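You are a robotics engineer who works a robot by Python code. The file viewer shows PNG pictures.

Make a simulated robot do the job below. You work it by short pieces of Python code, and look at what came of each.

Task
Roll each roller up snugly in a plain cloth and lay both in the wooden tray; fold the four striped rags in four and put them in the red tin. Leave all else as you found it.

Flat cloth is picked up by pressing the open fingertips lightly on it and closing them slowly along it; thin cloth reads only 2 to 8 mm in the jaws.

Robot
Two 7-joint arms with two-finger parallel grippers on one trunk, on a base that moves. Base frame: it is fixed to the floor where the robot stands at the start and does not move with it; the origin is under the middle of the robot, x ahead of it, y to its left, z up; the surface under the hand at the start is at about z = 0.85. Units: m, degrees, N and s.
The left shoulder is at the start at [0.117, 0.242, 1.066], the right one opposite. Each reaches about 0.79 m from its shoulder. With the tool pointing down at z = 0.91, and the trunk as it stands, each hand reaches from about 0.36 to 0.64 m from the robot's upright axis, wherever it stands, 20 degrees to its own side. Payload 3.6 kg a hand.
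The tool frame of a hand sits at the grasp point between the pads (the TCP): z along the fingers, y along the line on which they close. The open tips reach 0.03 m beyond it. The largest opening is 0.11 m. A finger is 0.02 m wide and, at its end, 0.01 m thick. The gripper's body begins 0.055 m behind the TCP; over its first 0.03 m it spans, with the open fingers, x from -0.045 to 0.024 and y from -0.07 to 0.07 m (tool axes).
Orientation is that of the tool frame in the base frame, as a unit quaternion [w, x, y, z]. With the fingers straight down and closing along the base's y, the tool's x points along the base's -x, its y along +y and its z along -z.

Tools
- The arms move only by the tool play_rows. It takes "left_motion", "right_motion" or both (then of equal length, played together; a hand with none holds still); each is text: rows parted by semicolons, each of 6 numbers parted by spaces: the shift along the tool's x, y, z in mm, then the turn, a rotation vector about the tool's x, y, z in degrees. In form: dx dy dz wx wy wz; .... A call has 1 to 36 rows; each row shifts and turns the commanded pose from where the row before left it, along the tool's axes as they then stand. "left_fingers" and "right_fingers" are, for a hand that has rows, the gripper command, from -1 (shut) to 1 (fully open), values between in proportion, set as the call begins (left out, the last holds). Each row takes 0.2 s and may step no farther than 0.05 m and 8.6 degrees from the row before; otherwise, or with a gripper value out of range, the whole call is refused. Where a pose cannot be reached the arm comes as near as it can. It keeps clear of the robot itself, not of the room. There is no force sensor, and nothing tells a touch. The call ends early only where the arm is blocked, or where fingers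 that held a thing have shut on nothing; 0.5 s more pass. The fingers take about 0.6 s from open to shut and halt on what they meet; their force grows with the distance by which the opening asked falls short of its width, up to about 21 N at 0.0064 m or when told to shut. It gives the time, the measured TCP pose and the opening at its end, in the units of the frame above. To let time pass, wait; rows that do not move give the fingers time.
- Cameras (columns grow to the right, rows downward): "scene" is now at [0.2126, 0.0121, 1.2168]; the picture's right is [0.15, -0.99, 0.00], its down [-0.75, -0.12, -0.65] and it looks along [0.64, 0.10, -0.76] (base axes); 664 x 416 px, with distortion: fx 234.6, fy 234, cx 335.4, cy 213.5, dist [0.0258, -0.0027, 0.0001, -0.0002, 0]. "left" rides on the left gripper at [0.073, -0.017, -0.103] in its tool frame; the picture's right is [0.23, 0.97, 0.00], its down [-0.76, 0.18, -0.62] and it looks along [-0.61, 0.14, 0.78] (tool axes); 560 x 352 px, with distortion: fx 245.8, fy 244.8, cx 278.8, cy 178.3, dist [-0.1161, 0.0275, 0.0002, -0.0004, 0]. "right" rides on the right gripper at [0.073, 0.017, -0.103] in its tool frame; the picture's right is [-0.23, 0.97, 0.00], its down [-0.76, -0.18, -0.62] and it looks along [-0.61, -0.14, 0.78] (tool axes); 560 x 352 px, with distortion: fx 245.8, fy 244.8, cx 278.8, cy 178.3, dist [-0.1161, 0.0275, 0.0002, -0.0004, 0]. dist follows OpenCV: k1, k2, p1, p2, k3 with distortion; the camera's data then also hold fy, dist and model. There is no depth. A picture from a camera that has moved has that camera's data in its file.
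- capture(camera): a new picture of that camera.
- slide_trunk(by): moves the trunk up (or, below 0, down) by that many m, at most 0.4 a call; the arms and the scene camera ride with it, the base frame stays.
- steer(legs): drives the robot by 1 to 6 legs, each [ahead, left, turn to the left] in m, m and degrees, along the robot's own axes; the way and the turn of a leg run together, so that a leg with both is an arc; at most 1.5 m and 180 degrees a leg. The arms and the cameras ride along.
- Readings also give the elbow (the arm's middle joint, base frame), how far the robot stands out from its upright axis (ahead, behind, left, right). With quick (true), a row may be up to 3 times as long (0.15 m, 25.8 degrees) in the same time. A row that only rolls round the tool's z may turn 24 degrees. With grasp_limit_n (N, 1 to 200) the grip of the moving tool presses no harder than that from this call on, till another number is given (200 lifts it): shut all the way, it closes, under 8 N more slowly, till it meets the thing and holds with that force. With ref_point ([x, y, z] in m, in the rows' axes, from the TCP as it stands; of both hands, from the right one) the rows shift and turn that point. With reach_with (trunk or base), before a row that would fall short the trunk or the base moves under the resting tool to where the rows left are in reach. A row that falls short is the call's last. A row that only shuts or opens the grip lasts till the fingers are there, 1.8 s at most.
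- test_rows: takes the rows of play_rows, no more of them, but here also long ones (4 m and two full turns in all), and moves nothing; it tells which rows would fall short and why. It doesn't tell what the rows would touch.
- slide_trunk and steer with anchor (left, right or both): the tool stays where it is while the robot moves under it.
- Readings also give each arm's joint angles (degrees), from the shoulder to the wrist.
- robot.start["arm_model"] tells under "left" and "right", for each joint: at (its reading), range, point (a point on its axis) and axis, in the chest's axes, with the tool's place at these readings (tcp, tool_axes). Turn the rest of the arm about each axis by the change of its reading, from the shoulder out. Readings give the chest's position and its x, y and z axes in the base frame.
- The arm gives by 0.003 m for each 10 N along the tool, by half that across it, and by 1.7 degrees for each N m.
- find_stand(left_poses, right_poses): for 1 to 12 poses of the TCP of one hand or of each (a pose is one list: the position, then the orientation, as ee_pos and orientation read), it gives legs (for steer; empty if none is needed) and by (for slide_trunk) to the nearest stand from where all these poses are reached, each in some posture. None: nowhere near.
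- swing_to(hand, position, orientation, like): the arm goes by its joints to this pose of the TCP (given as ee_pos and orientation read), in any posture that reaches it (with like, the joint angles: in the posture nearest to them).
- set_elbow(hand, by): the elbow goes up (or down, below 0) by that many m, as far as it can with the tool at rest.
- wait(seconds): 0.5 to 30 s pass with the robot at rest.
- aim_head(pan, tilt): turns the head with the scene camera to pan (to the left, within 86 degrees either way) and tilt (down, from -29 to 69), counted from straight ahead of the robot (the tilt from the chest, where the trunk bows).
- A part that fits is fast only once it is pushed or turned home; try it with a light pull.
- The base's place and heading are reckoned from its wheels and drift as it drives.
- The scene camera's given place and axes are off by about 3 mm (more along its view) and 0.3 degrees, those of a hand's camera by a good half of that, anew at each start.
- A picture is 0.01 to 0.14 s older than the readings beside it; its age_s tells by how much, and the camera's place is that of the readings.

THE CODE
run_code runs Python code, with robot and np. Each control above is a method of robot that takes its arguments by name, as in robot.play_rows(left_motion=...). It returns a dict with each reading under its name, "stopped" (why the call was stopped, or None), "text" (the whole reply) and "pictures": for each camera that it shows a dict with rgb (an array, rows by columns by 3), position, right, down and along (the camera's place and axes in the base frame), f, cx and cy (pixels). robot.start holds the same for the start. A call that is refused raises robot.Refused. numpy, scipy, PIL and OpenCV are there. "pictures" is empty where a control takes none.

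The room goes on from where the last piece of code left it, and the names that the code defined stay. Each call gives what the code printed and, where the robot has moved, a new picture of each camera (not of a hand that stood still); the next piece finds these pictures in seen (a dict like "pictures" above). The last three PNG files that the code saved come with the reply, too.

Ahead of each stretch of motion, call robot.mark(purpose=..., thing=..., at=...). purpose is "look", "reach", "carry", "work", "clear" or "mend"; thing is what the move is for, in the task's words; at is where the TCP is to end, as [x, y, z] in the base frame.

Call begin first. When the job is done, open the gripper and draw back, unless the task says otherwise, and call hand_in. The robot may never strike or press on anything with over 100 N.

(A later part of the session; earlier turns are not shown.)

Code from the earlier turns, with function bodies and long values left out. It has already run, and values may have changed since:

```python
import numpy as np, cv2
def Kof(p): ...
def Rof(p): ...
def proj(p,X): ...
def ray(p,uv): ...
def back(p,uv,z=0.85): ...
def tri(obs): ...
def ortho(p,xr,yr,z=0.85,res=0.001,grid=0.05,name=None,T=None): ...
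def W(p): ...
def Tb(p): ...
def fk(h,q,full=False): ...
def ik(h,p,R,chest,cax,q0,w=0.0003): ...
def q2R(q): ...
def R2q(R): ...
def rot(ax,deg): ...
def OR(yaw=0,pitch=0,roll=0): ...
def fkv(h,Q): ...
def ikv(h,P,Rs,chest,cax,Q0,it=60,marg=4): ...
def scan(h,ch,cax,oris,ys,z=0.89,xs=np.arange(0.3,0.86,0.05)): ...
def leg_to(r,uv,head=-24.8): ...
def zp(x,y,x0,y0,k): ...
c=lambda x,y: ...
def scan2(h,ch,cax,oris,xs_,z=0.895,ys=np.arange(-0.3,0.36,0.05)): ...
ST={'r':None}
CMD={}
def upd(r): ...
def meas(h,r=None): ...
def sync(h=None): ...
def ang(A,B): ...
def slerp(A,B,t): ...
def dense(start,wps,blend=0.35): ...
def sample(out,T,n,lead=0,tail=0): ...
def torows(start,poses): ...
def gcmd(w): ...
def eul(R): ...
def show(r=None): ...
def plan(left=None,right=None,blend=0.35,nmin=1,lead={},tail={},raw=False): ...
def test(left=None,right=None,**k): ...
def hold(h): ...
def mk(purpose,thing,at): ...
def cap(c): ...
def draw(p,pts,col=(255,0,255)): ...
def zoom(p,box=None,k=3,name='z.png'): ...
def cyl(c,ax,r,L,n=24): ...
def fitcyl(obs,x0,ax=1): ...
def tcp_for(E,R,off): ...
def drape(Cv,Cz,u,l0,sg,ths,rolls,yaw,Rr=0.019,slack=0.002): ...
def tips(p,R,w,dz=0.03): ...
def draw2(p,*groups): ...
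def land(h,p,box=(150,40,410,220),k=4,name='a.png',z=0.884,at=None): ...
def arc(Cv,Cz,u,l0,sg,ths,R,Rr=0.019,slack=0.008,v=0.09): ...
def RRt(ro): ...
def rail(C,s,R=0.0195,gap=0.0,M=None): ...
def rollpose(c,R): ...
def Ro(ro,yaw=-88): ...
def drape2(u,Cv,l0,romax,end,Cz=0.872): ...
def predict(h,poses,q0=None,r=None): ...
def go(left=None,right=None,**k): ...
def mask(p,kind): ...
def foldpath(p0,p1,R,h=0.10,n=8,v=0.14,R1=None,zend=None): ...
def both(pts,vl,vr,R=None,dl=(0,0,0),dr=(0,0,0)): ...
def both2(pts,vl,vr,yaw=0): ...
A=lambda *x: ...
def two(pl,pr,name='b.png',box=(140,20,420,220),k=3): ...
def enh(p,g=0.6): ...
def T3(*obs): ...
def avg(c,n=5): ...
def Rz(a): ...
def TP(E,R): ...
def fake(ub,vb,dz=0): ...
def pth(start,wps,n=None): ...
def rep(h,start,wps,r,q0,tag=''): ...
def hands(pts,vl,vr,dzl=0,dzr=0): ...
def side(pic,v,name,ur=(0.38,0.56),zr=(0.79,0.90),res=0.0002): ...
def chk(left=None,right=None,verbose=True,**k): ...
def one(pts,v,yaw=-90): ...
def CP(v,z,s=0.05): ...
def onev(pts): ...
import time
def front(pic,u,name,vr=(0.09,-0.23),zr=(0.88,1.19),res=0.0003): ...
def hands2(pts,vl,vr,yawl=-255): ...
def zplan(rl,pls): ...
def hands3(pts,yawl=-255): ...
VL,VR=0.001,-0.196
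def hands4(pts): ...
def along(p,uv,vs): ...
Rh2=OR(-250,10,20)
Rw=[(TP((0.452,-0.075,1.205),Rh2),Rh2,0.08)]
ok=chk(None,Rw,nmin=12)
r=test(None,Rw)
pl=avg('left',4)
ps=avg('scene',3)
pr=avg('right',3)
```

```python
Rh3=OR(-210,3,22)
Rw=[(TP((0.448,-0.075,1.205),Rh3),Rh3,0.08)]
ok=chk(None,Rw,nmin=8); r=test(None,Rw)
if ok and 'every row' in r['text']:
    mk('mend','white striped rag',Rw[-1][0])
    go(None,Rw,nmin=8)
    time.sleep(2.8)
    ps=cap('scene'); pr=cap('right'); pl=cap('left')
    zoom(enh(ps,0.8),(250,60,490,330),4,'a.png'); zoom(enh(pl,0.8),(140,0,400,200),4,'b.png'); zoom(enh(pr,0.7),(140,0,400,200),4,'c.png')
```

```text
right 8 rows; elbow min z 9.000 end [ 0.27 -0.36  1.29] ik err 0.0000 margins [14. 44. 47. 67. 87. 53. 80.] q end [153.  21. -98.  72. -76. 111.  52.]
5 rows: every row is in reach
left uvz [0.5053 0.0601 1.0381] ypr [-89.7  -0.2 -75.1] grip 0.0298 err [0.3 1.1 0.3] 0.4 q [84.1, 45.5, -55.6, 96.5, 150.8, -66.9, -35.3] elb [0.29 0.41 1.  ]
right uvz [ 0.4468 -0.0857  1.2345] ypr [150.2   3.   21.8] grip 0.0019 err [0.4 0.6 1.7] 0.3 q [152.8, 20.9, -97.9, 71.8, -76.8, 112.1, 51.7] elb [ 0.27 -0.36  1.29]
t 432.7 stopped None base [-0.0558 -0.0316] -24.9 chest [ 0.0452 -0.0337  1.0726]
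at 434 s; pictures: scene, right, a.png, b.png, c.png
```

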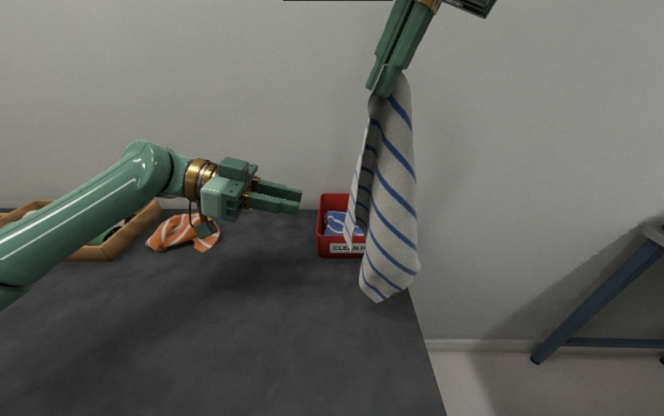

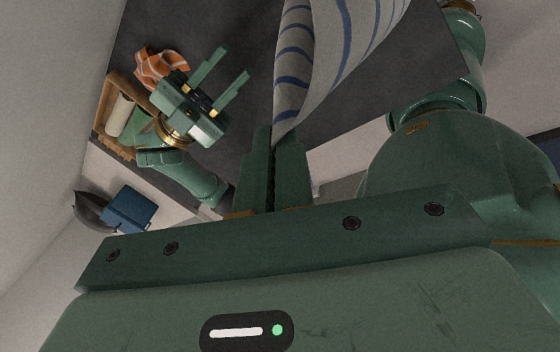

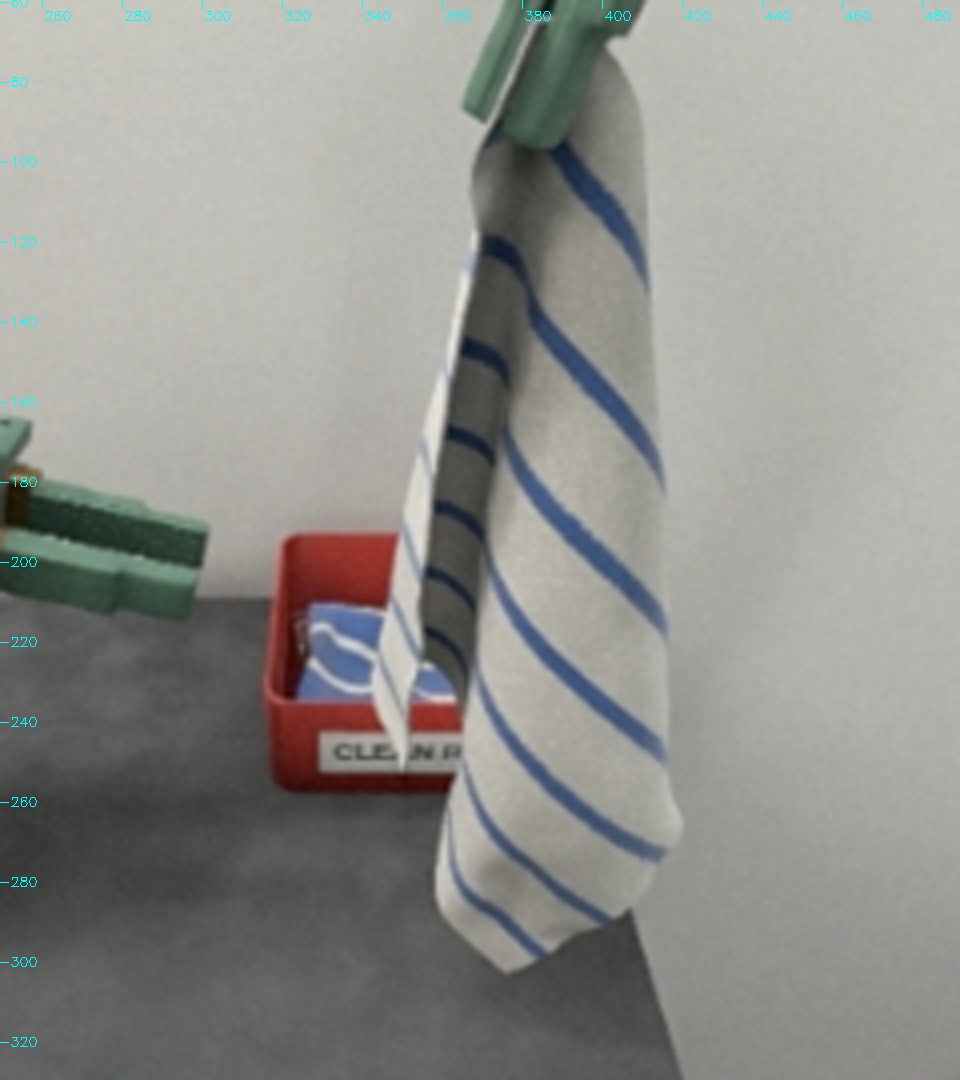

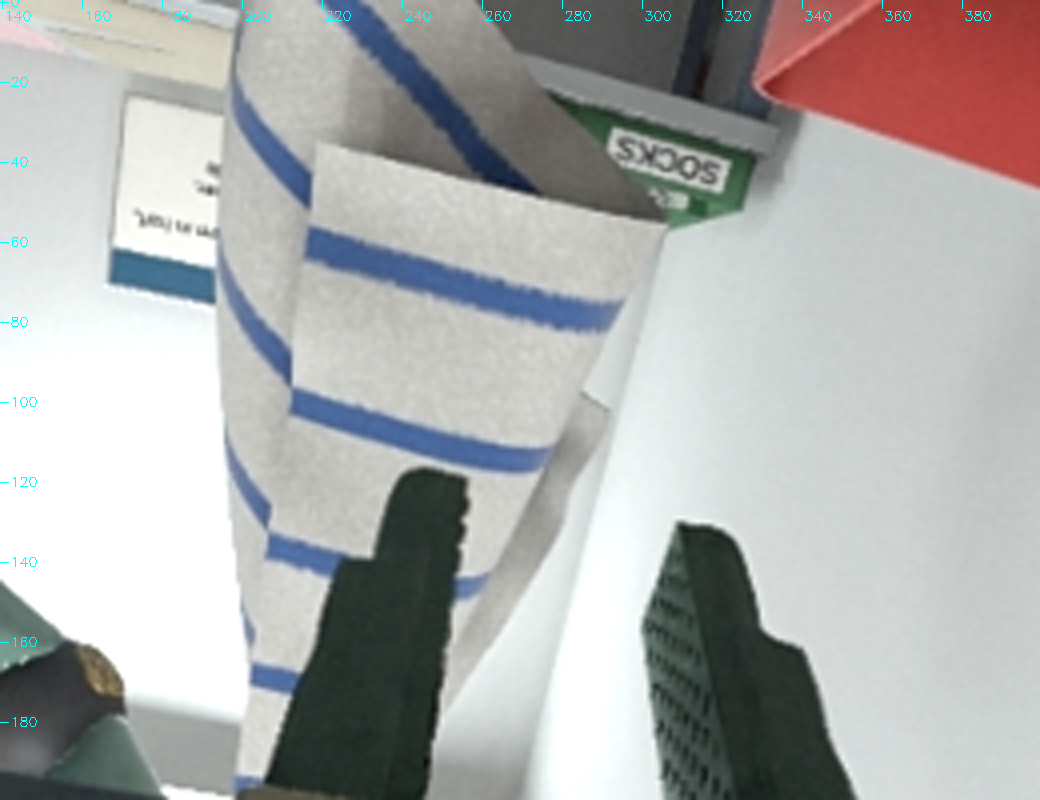

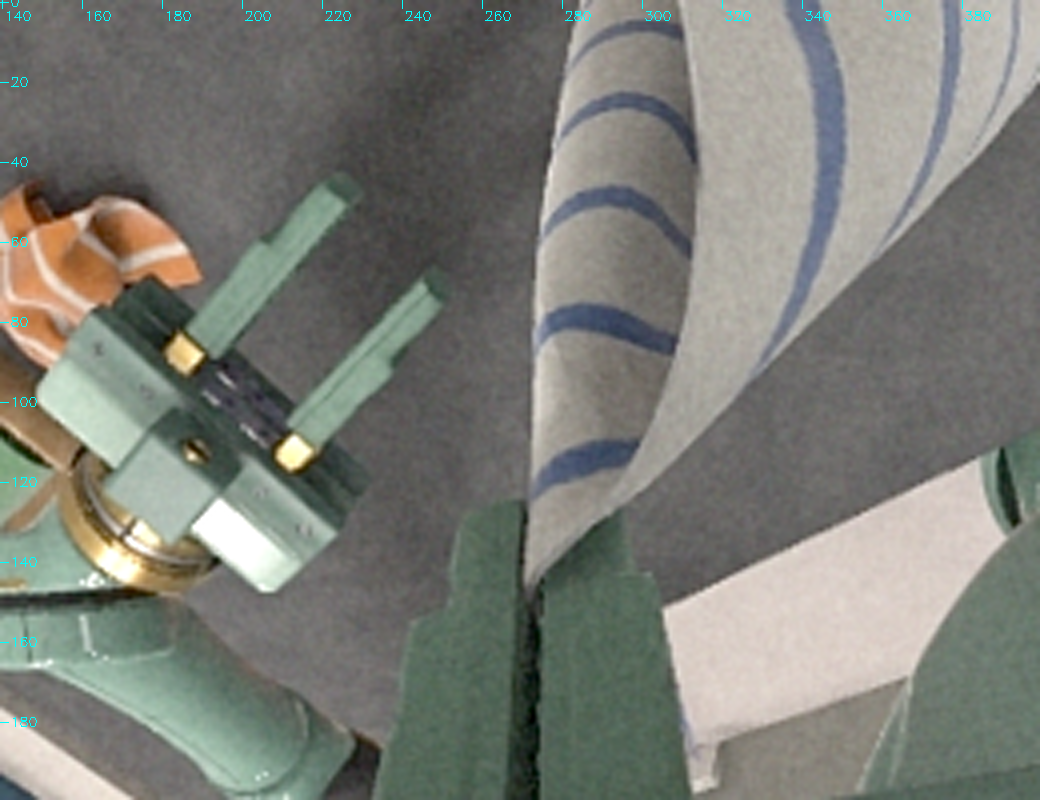

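```python
pl_a=avg('left',3)
Lg=Rz(-15)@OR(-90,0,-72)
Lw=[(TP((0.545,-0.03,1.04),Lg),Lg,0.1)]
ok=chk(Lw,None); chk(Lw+[(TP((0.51,-0.13,1.03),Lg),Lg,0.1)],None); r=test(Lw+[(TP((0.51,-0.13,1.03),Lg),Lg,0.1)],None)
if ok and 'every row' in r['text']:
    mk('reach','white striped rag',Lw[-1][0])
    go(Lw,None,lg=0.036)
    ps=cap('scene'); pr=cap('right'); pl=avg('left',3)
    zoom(enh(pl_a,0.8),(230,60,320,180),6,'a.png'); zoom(enh(pl,0.8),(140,0,400,200),4,'b.png')
```

```text
left 4 rows; elbow min z 1.000 end [0.36 0.31 1.03] ik err 0.0000 margins [ 75.  47.  87.  54.   1.  71. 134.] q end [ 95.  24. -60.  65. 163. -93. -38.]
left 10 rows; elbow min z 1.000 end [0.37 0.27 1.02] ik err 0.0000 margins [ 76.  39.  84.  53.   3.  75. 134.] q end [ 94.  16. -63.  72. 151. -76. -37.]
10 rows: every row is in reach
left uvz [ 0.5523 -0.0005  1.0489] ypr [-94.5 -14.6 -71.6] grip 0.0358 err [-0.1  2.  -0.4] 0.4 q [89.7, 20.1, -48.3, 64.4, 156.1, -99.6, -31.2] elb [0.36 0.3  1.01]
right uvz [ 0.4468 -0.0855  1.2348] ypr [150.    3.   21.8] grip 0.0019 err [0.3 0.7 2. ] 0.2 q [152.6, 21.0, -97.9, 72.0, -76.8, 111.8, 51.9] elb [ 0.27 -0.36  1.29]
t 435.4 stopped None base [-0.0558 -0.0315] -24.9 chest [ 0.0446 -0.0335  1.0737]
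at 436 s; pictures: scene, left, a.png, b.png
```

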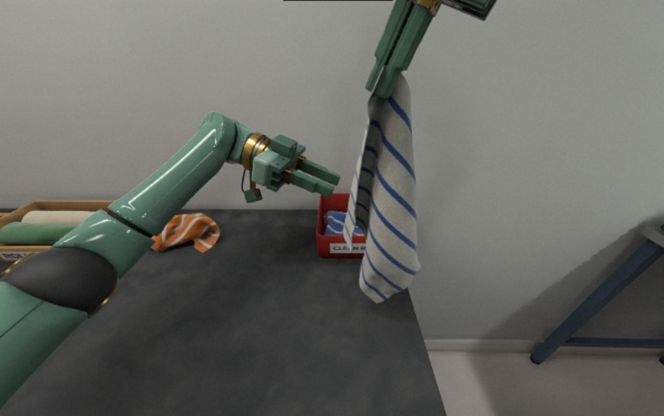

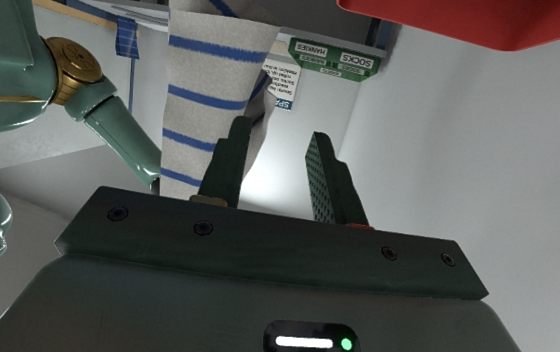

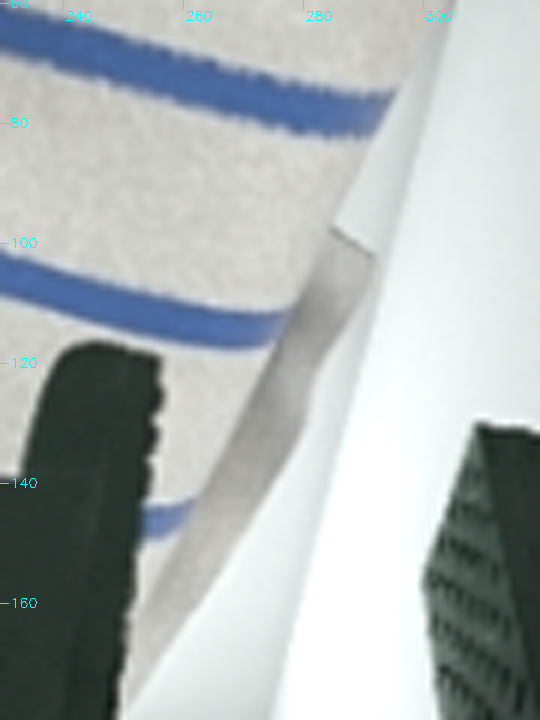

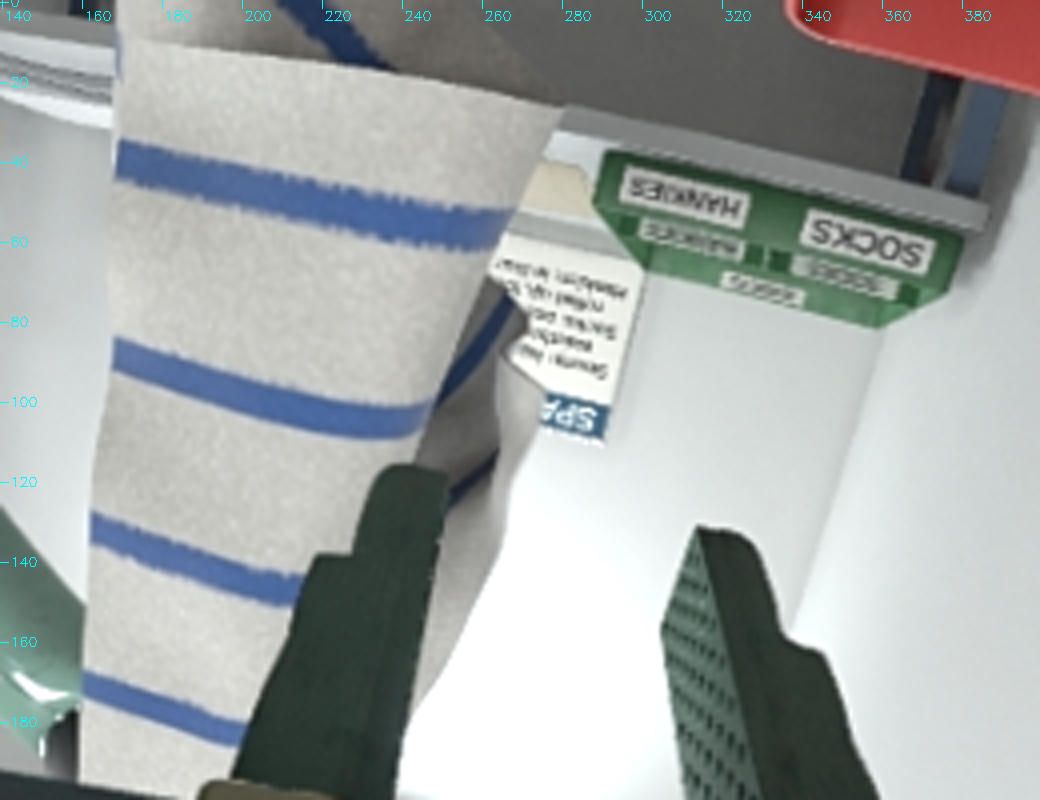

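```python
print('A',T3((pl_a,(292,102)),(pl,(275.5,98))))
print('kink',T3((pl_a,(282,123)),(pl,(267,122))))
print('C bulge',T3((pl_a,(306.5,55)),(pl,(280,27))), T3((pl_a,(277,114)),(pl,(246.5,104))))
for nm,uv in [('k1',(264,87)),('k2',(272,78)),('s1',(264,72))]:
    print(nm,along(pl,uv,[-0.10,-0.12,-0.14]))
zoom(enh(pl,0.8),(230,50,300,140),11,'a.png')
```

```text
A (array([ 0.5228, -0.0945,  1.0183]), [0.0005, 0.0005])
kink (array([ 0.5183, -0.1007,  1.0426]), [0.0011, 0.0011])
C bulge (array([ 0.5214, -0.0623,  0.9706]), [0.0005, 0.0005]) (array([ 0.5075, -0.0648,  1.0284]), [0.0013, 0.0013])
k1 [[0.509, -0.1, 1.012], [0.504, -0.12, 1.012], [0.499, -0.14, 1.012]]
k2 [[0.515, -0.1, 1.003], [0.51, -0.12, 1.003], [0.505, -0.14, 1.002]]
s1 [[0.507, -0.1, 1.0], [0.501, -0.12, 0.999], [0.496, -0.14, 0.998]]
at 436 s; pictures: a.png
```

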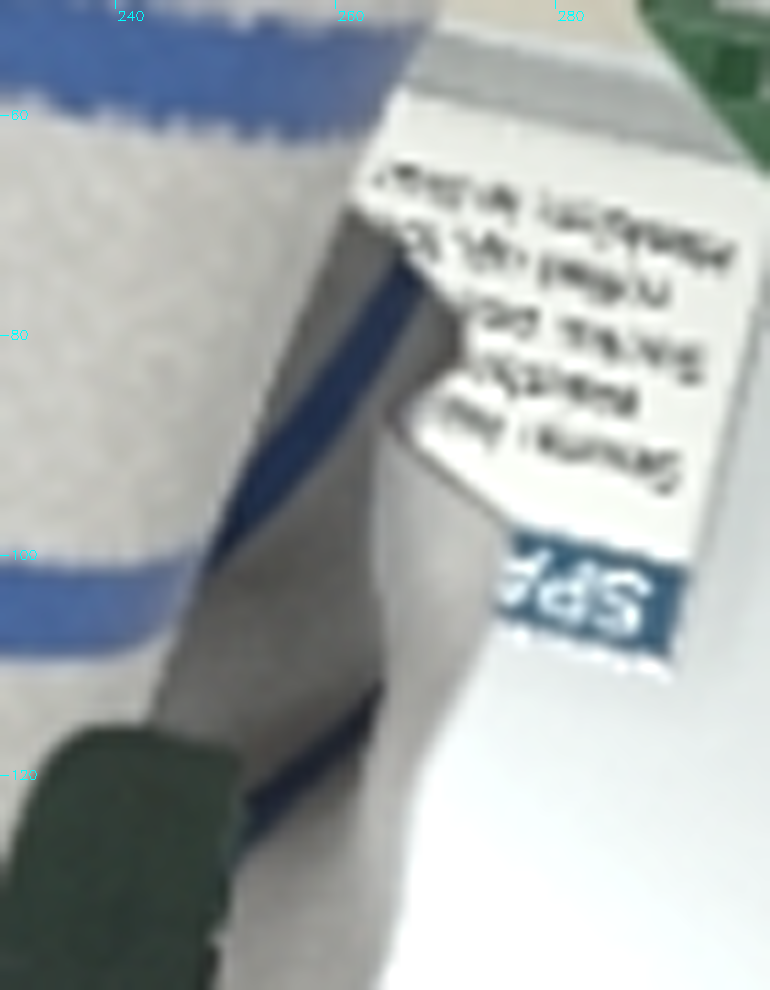

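```python
Lg=Rz(-18)@OR(-90,0,-72)
E=A(0.514,-0.118,1.022)
Lw=[(TP(E-Lg[:,2]*0.04,Lg),Lg,0.1),(TP(E,Lg),Lg,0.06)]
ok=chk(Lw,None); r=test(Lw,None)
if ok and 'every row' in r['text']:
    mk('reach','white striped rag',Lw[-1][0])
    go(Lw,None)
    ps=cap('scene'); pl2=avg('left',3)
    zoom(enh(pl2,0.7),(180,20,380,220),5,'b.png')
```

```text
left 7 rows; elbow min z 0.991 end [0.36 0.25 0.99] ik err 0.0000 margins [ 81.  34.  96.  63.  10.  66. 139.] q end [ 88.  11. -51.  67. 147. -90. -33.]
7 rows: every row is in reach
left uvz [ 0.5237 -0.0887  1.0322] ypr [-95.4 -16.9 -71.2] grip 0.0358 err [0.9 2.2 0.9] 0.4 q [85.8, 10.3, -46.8, 68.0, 144.6, -93.0, -29.7] elb [0.36 0.24 0.98]
right uvz [ 0.4471 -0.0861  1.2346] ypr [150.    3.   21.8] grip 0.0019 err [0.6 0.1 1.8] 0.2 q [152.7, 20.9, -97.9, 71.9, -76.8, 111.9, 51.9] elb [ 0.27 -0.36  1.29]
t 438.9 stopped None base [-0.0558 -0.0316] -24.9 chest [ 0.0452 -0.0339  1.0734]
at 441 s; pictures: scene, left, b.png
```

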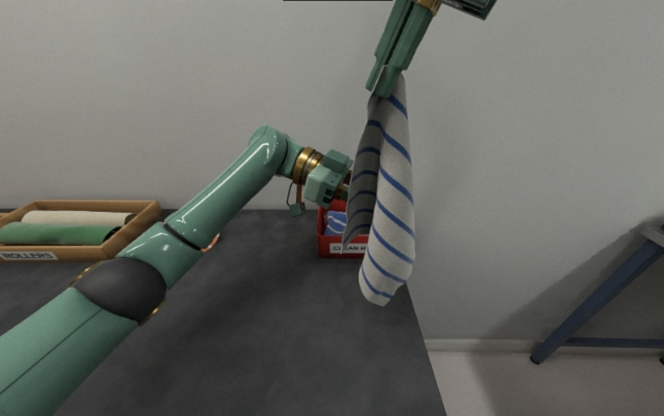

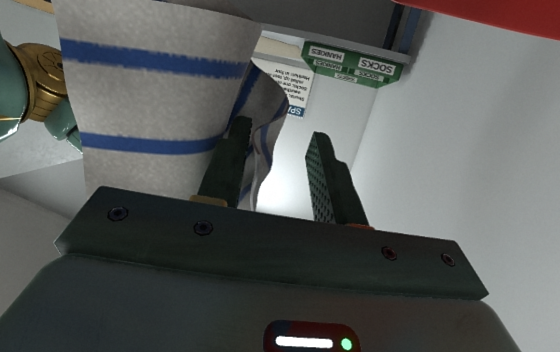

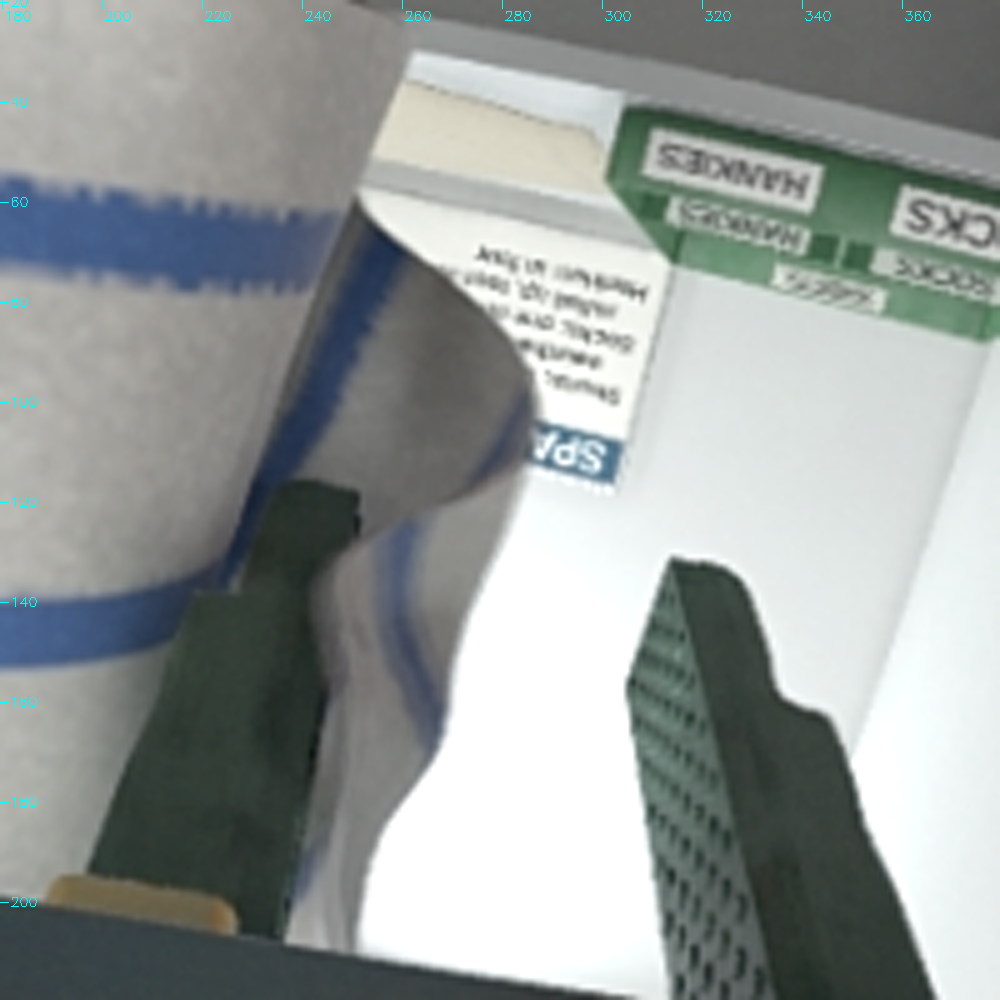

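```python
pl2=avg('left',4)
zoom(enh(pl2,0.55),(200,50,340,220),6,'b.png')
Rl=CMD['left'][1]; tipL=CMD['left'][0]+Rl[:,2]*0.03
for d in [(0.01,-0.018,0),(0.01,-0.018,-0.01),(0.01,-0.018,-0.02),(0.01,-0.018,-0.03),(-0.01,-0.018,0),(-0.01,-0.018,-0.02),(-0.01,-0.018,-0.03)]:
    print(d,np.round(proj(pl2,W((tipL+Rl@np.array(d))[None]))[0]))
```

```text
(0.01, -0.018, 0) [255. 117.]
(0.01, -0.018, -0.01) [254. 125.]
(0.01, -0.018, -0.02) [252. 133.]
(0.01, -0.018, -0.03) [251. 143.]
(-0.01, -0.018, 0) [250. 145.]
(-0.01, -0.018, -0.02) [246. 163.]
(-0.01, -0.018, -0.03) [245. 174.]
at 441 s; pictures: b.png
```

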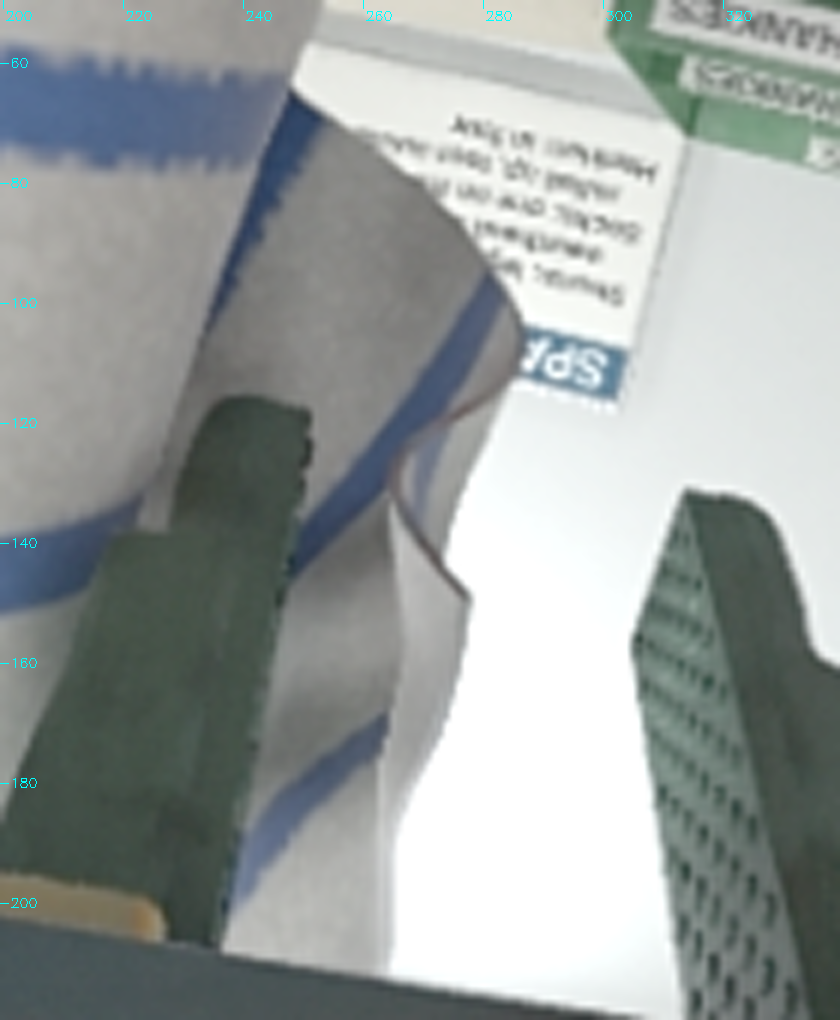

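```python
o=Tb(np.array(pl2['position'])); d=Tb(np.array(pl2['position'])+np.reshape(ray(pl2,(277.5,149)),-1))-o
tipL=Tb(np.array(ST['r']['left_ee_pos']))+Rl[:,2]*0.03
for z in (1.015,1.018,1.021):
    X=o+d*(z-o[2])/d[2]; print(np.round(X,4),np.round(Rl.T@(X-tipL),4))
print(T3((pl,(275.5,98)),(pl2,(277.5,149))))
```

```text
[ 0.5256 -0.0562  1.015 ] [ 0.0261 -0.0083 -0.0546]
[ 0.5231 -0.0689  1.018 ] [ 0.0193 -0.0067 -0.0434]
[ 0.5206 -0.0816  1.021 ] [ 0.0125 -0.0051 -0.0321]
(array([ 0.5252, -0.07  ,  1.0181]), [0.0023, 0.0023])
at 441 s; pictures: none, as the robot has not moved
```

```python
go([(TP(E+Lg@A(0.002,-0.002,0.0),Lg),Lg,0.05)],None,lg=0.0,nmin=2)
pl2=avg('left',3)
zoom(enh(pl2,0.55),(200,50,340,220),6,'b.png')
```

```text
left uvz [ 0.5218 -0.088   1.0299] ypr [-95.6 -17.5 -71.1] grip 0.0019 err [0.7 1.6 0.5] 0.4 q [85.5, 10.4, -46.9, 68.2, 145.0, -93.4, -29.8] elb [0.36 0.24 0.98]
right uvz [ 0.4471 -0.086   1.2345] ypr [150.    3.   21.8] grip 0.0019 err [0.7 0.2 1.7] 0.2 q [152.7, 20.9, -97.9, 71.9, -76.8, 111.9, 51.9] elb [ 0.27 -0.36  1.29]
t 442.0 stopped None base [-0.0558 -0.0316] -24.9 chest [ 0.0451 -0.0338  1.0734]
at 443 s; pictures: scene, left, b.png
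```

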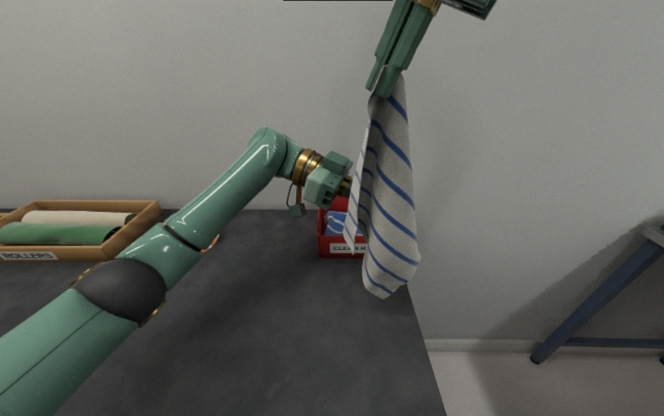

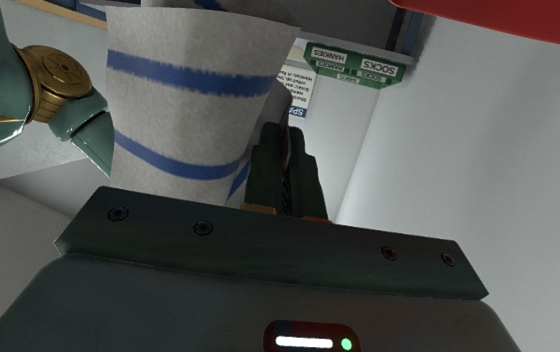

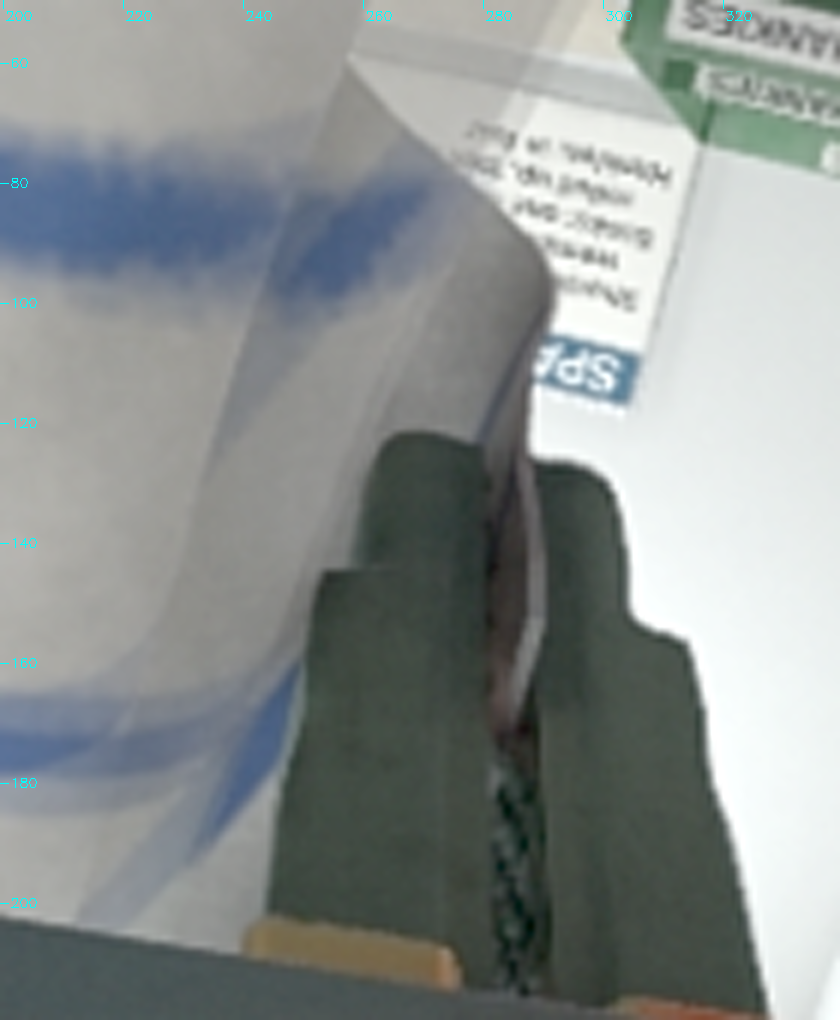

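```python
La=Rz(-8)@OR(-90,5,-45); Lb=OR(-90,13,-12)
Ra=OR(-150,8,18); Rb=OR(-90,15,9)
Lw=[(TP((0.51,-0.03,1.065),La),La,0.1),(TP((0.505,0.022,1.115),Lb),Lb,0.1)]
Rw=[(TP((0.475,-0.14,1.18),Ra),Ra,0.1),(TP((0.505,-0.196,1.12),Rb),Rb,0.1)]
ok=chk(Lw,Rw); r=test(Lw,Rw)
if ok and 'every row' in r['text']:
    mk('work','white striped rag',Rw[-1][0])
    go(Lw,Rw)
    time.sleep(2)
    ps=cap('scene'); pr=cap('right'); pl=cap('left')
    front(enh(ps,0.8),0.507,'a.png',zr=(0.86,1.17)); two(enh(pl,0.8),enh(pr,0.8),'b.png',box=(140,0,420,220),k=3)
```

```text
left 16 rows; elbow min z 0.988 end [0.34 0.3  1.2 ] ik err 0.0000 margins [ 41.  36.  71.  58.  19.  42. 145.] q end [ 129.   22.  -76.   83.  145. -122.   20.]
right 16 rows; elbow min z 9.000 end [ 0.26 -0.44  1.25] ik err 0.0000 margins [ 18.  45.  42.  54.  70.  51. 103.] q end [ 150.   36. -105.   90.  -94.  105.  -69.]
16 rows: every row is in reach
left uvz [0.4997 0.0297 1.1441] ypr [-89.9  12.9 -12.1] grip 0.0019 err [1.5 1.7 0.5] 0.2 q [129.3, 21.7, -75.6, 82.3, 145.4, -122.4, 19.6] elb [0.34 0.3  1.2 ]
right uvz [ 0.4976 -0.2     1.1502] ypr [-90.2  15.1   8.6] grip 0.0019 err [0.4 0.5 1.6] 0.4 q [149.7, 35.7, -104.4, 89.3, -94.9, 105.4, -69.4] elb [ 0.26 -0.43  1.25]
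t 449.2 stopped None base [-0.0558 -0.0316] -24.9 chest [ 0.0451 -0.0337  1.0734]
at 451 s; pictures: scene, right, left, a.png, b.png
```

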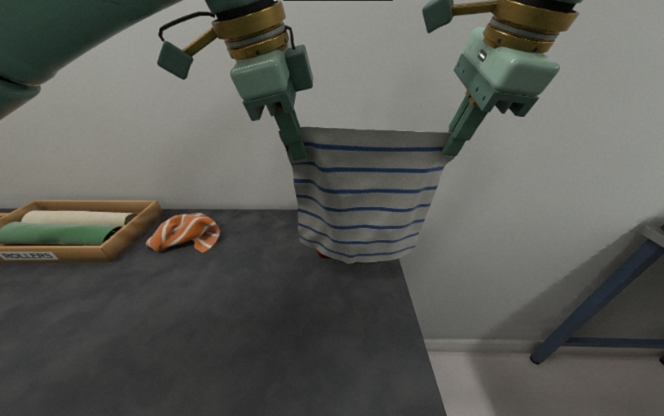

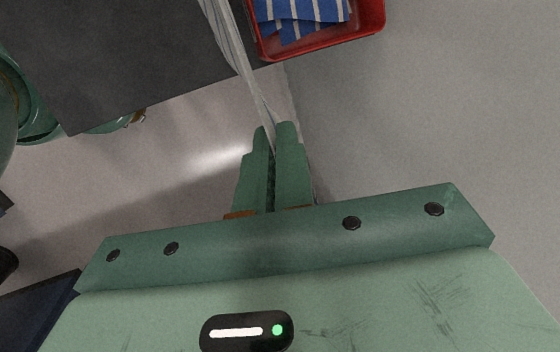

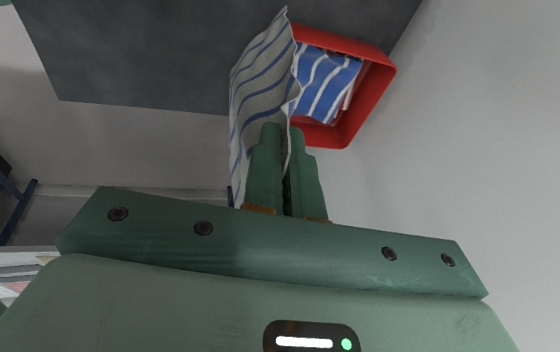

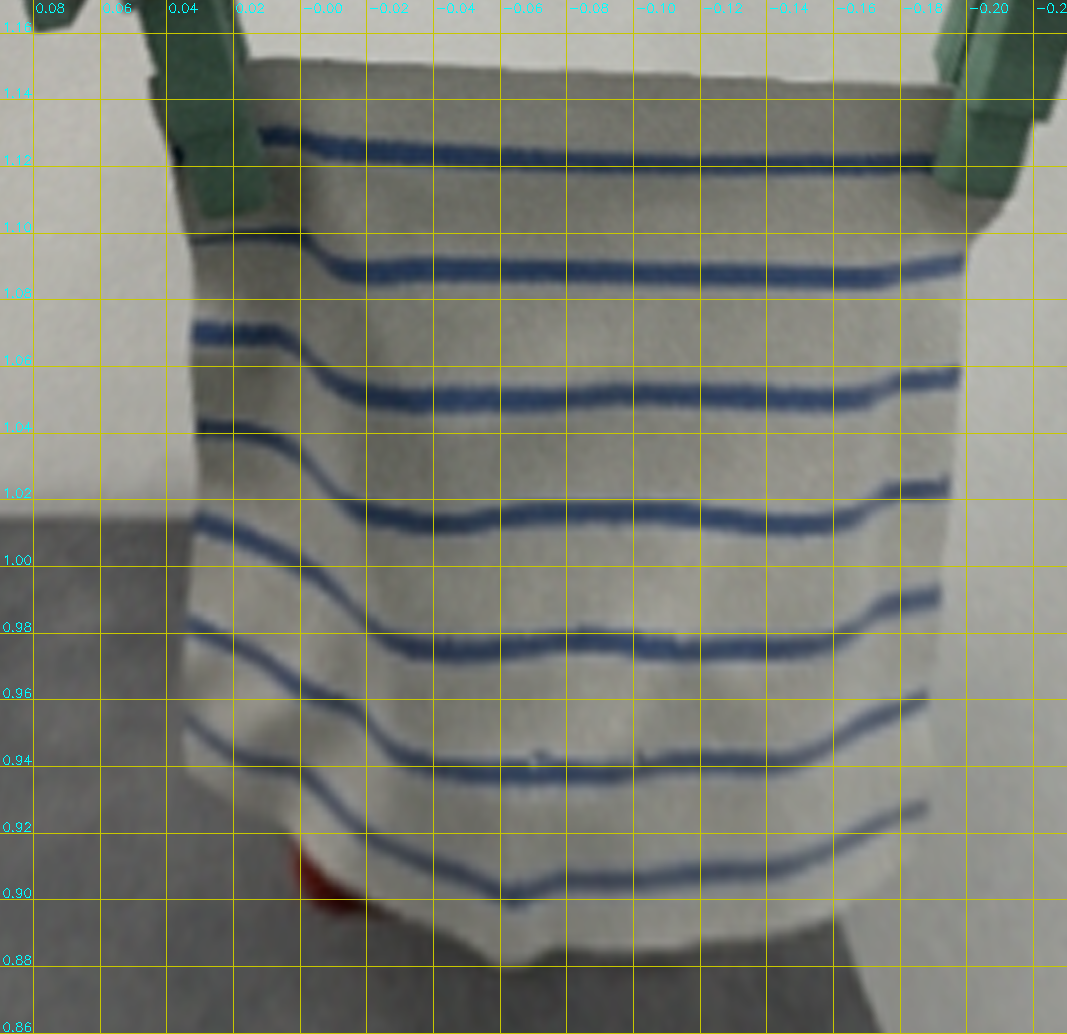

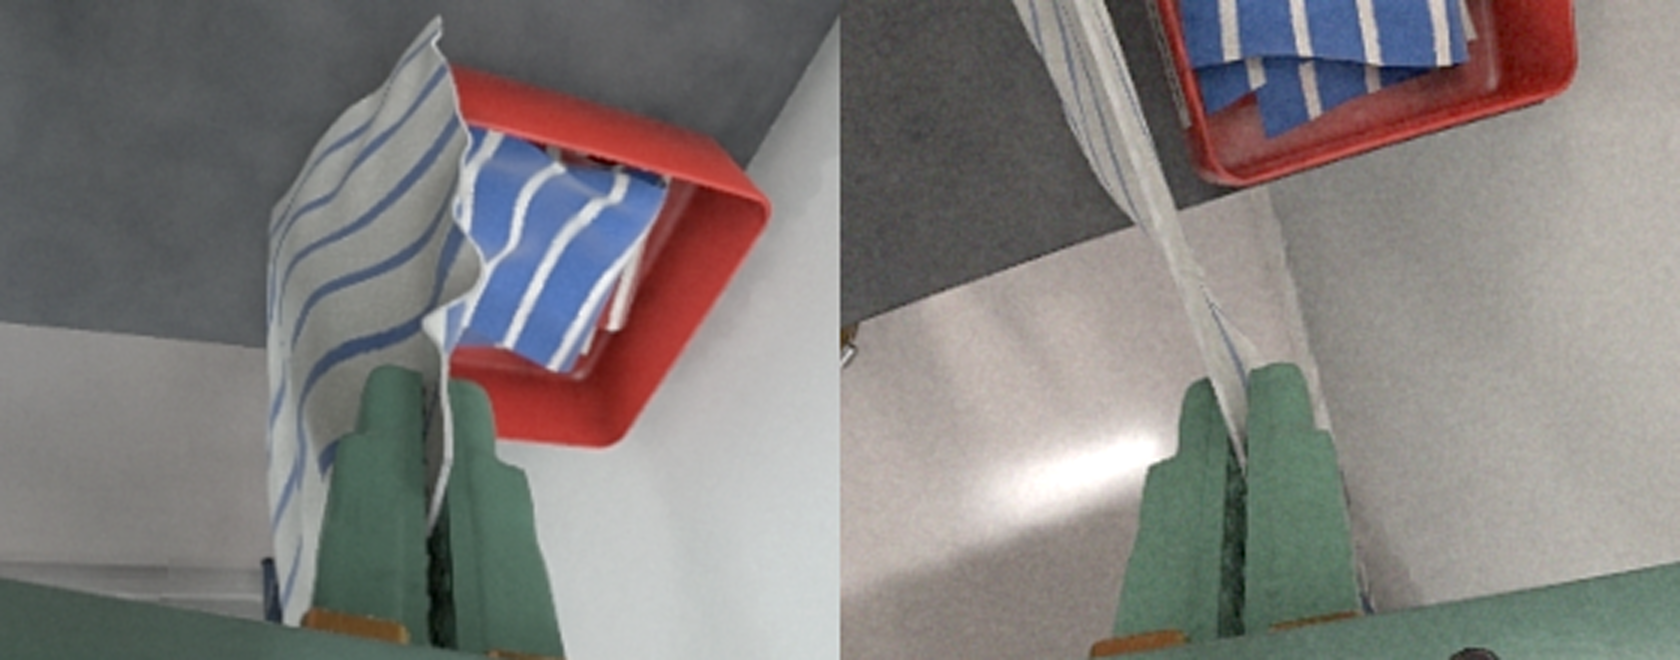

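```python
def hands5(pts):
    L=[];Rr=[]
    for u,z,pit,ro,s,dul,dzl in pts:
        R=OR(-90,pit,-ro); L.append((TP((u+dul,VL,z+dzl),R),R,s))
        R=OR(-90,pit,ro); Rr.append((TP((u,VR,z),R),R,s))
    return L,Rr
VL,VR=0.027,-0.199
Lw,Rw=hands5([(0.522,1.10,12,0,0.05,0,-0.013)])
ok=chk(Lw,Rw,nmin=5); r=test(Lw,Rw)
if ok and 'every row' in r['text']:
    mk('work','white striped rag',Rw[-1][0])
    go(Lw,Rw,nmin=5)
    time.sleep(1.5)
    ps=cap('scene'); pr=cap('right'); pl=cap('left')
    front(enh(ps,0.8),0.523,'a.png',zr=(0.85,1.16)); two(enh(pl,0.8),enh(pr,0.8),'b.png',box=(140,0,420,220),k=3)
```

```text
left 5 rows; elbow min z 1.197 end [0.34 0.26 1.2 ] ik err 0.0000 margins [ 39.  38.  64.  62.  17.  35. 152.] q end [ 131.   15.  -83.   76.  147. -129.   20.]
right 5 rows; elbow min z 9.000 end [ 0.28 -0.4   1.26] ik err 0.0000 margins [21. 52. 37. 56. 66. 54. 96.] q end [ 149.   29. -110.   84.  -98.  110.  -76.]
4 rows: every row is in reach
left uvz [0.5167 0.0281 1.1174] ypr [-90.   11.7  -0.1] grip 0.0019 err [1.  1.1 1.1] 0.4 q [130.8, 15.5, -83.1, 76.0, 147.1, -129.5, 19.2] elb [0.34 0.26 1.2 ]
right uvz [ 0.5158 -0.1988  1.1308] ypr [-90.3  12.3  -0.4] grip 0.0019 err [-0.   0.2  1.5] 0.5 q [149.5, 28.7, -110.0, 83.5, -98.0, 109.7, -75.3] elb [ 0.28 -0.4   1.26]
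t 452.9 stopped None base [-0.0558 -0.0316] -24.9 chest [ 0.0451 -0.0341  1.0734]
at 453 s; pictures: scene, right, left, a.png, b.png
```

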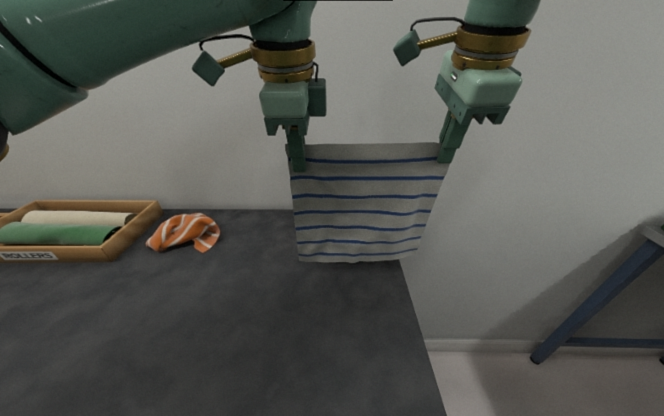

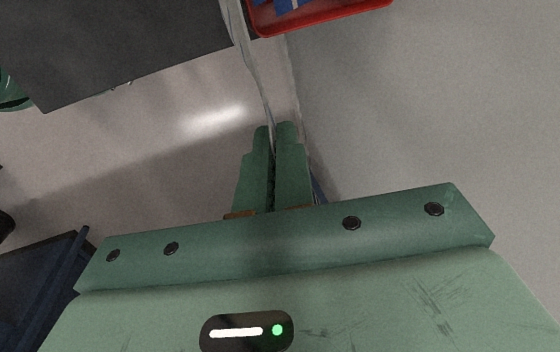

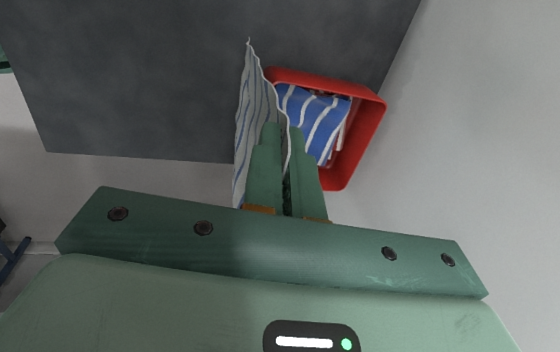

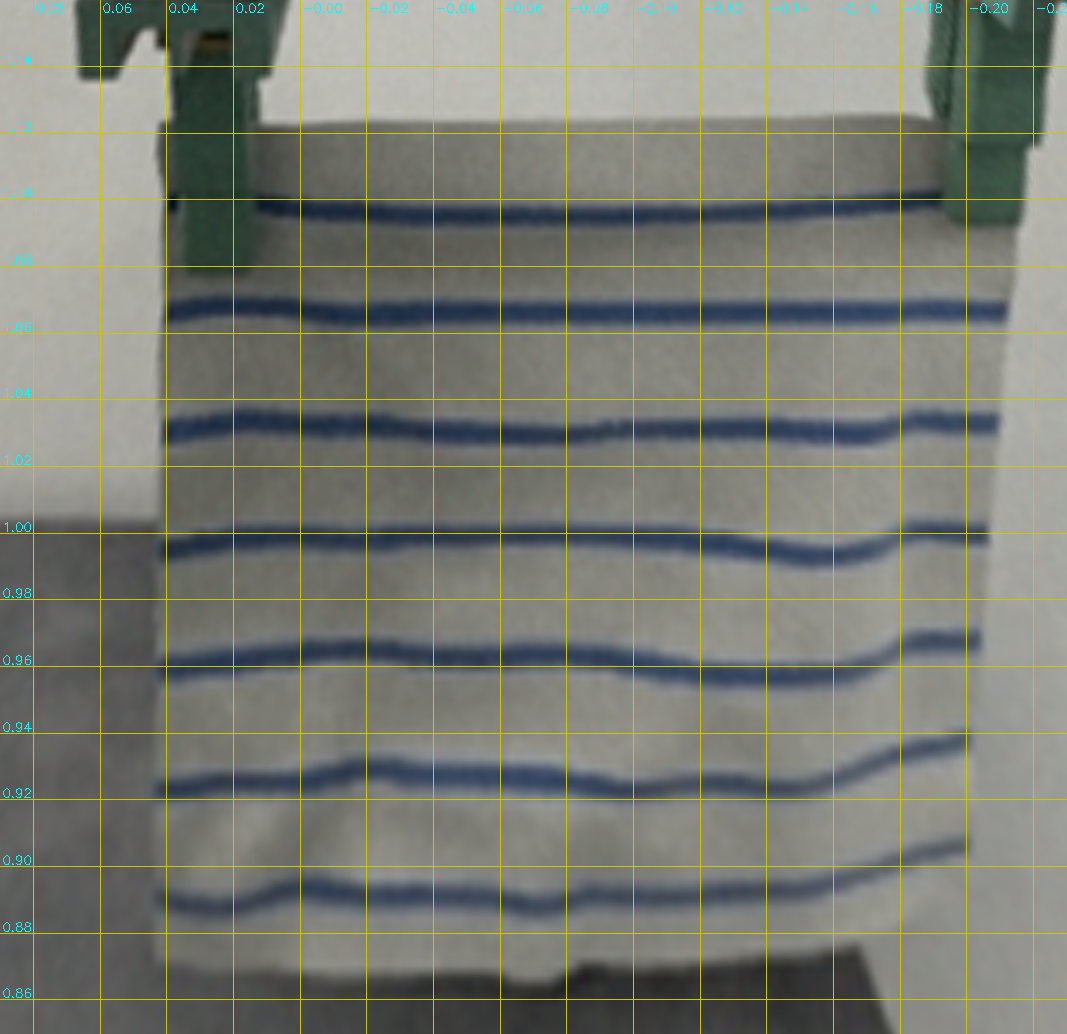

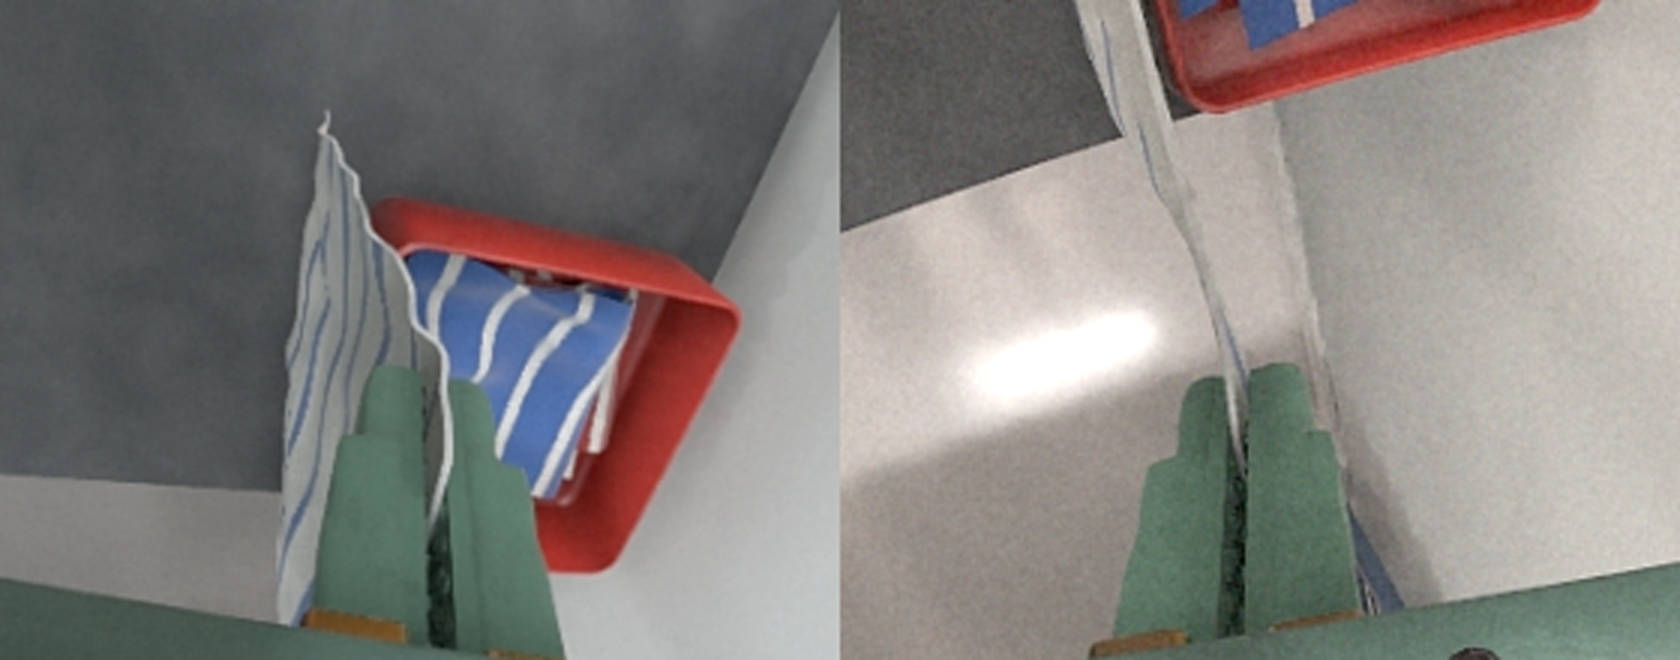

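```python
VL,VR=0.030,-0.196
Lw,Rw=hands5([(0.510,1.081,11,0,0.08,0,-0.013),(0.476,1.05,9,0,0.11,0,-0.013),(0.424,1.0,4,0,0.11,0.003,-0.013),(0.366,0.957,0,0,0.09,0.003,-0.013)])
L2,R2_=hands5([(0.41,0.938,-8,0,0.1,-0.006,-0.011),(0.455,0.905,-16,0,0.1,-0.01,-0.008),(0.485,0.871,-22,0,0.07,-0.013,0.0)])
ok=chk(Lw+L2,Rw+R2_,blend=0.25); r=test(Lw+L2,Rw+R2_,blend=0.25)
if ok and 'every row' in r['text']:
    mk('work','white striped rag',Rw[-1][0])
    go(Lw,Rw,blend=0.25)
    ps=avg('scene',3); pr=avg('right',3); pl=avg('left',3)
    ortho(enh(pl,0.8),(0.32,0.56),(-0.20,0.10),z=0.854,res=0.0003,T=W,name='a.png',grid=0.02)
    ortho(enh(pr,0.8),(0.32,0.56),(-0.26,0.0),z=0.854,res=0.0003,T=W,name='b.png',grid=0.02)
    ortho(enh(ps,0.8),(0.32,0.56),(-0.24,0.08),z=0.854,res=0.0003,T=W,name='c.png',grid=0.02)
```

```text
left 20 rows; elbow min z 1.077 end [0.37 0.26 1.08] ik err 0.0000 margins [ 40.  37.  56.  29.   9.  36. 135.] q end [ 107.   14.  -91.   71.  155. -126.   14.]
right 20 rows; elbow min z 9.000 end [ 0.35 -0.38  1.14] ik err 0.0000 margins [22. 46. 29. 22. 66. 54. 90.] q end [ 123.   23. -118.   76.  -89.  110.  -82.]
20 rows: every row is in reach
left uvz [0.3696 0.0314 0.9752] ypr [-90.1  -0.3   0. ] grip 0.0019 err [0.6 1.4 1.2] 0.3 q [121.7, 26.2, -88.1, 116.4, 143.7, -111.8, 37.0] elb [0.34 0.32 1.15]
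right uvz [ 0.3668 -0.1964  0.988 ] ypr [-90.   -0.   -0.3] grip 0.0019 err [ 0.8 -0.4  1. ] 0.3 q [141.1, 42.9, -107.4, 124.5, -95.2, 99.5, -44.6] elb [ 0.27 -0.47  1.2 ]
t 455.9 stopped None base [-0.0558 -0.0316] -24.9 chest [ 0.0457 -0.0341  1.0721]
at 456 s; pictures: scene, right, left, a.png, b.png, c.png
```

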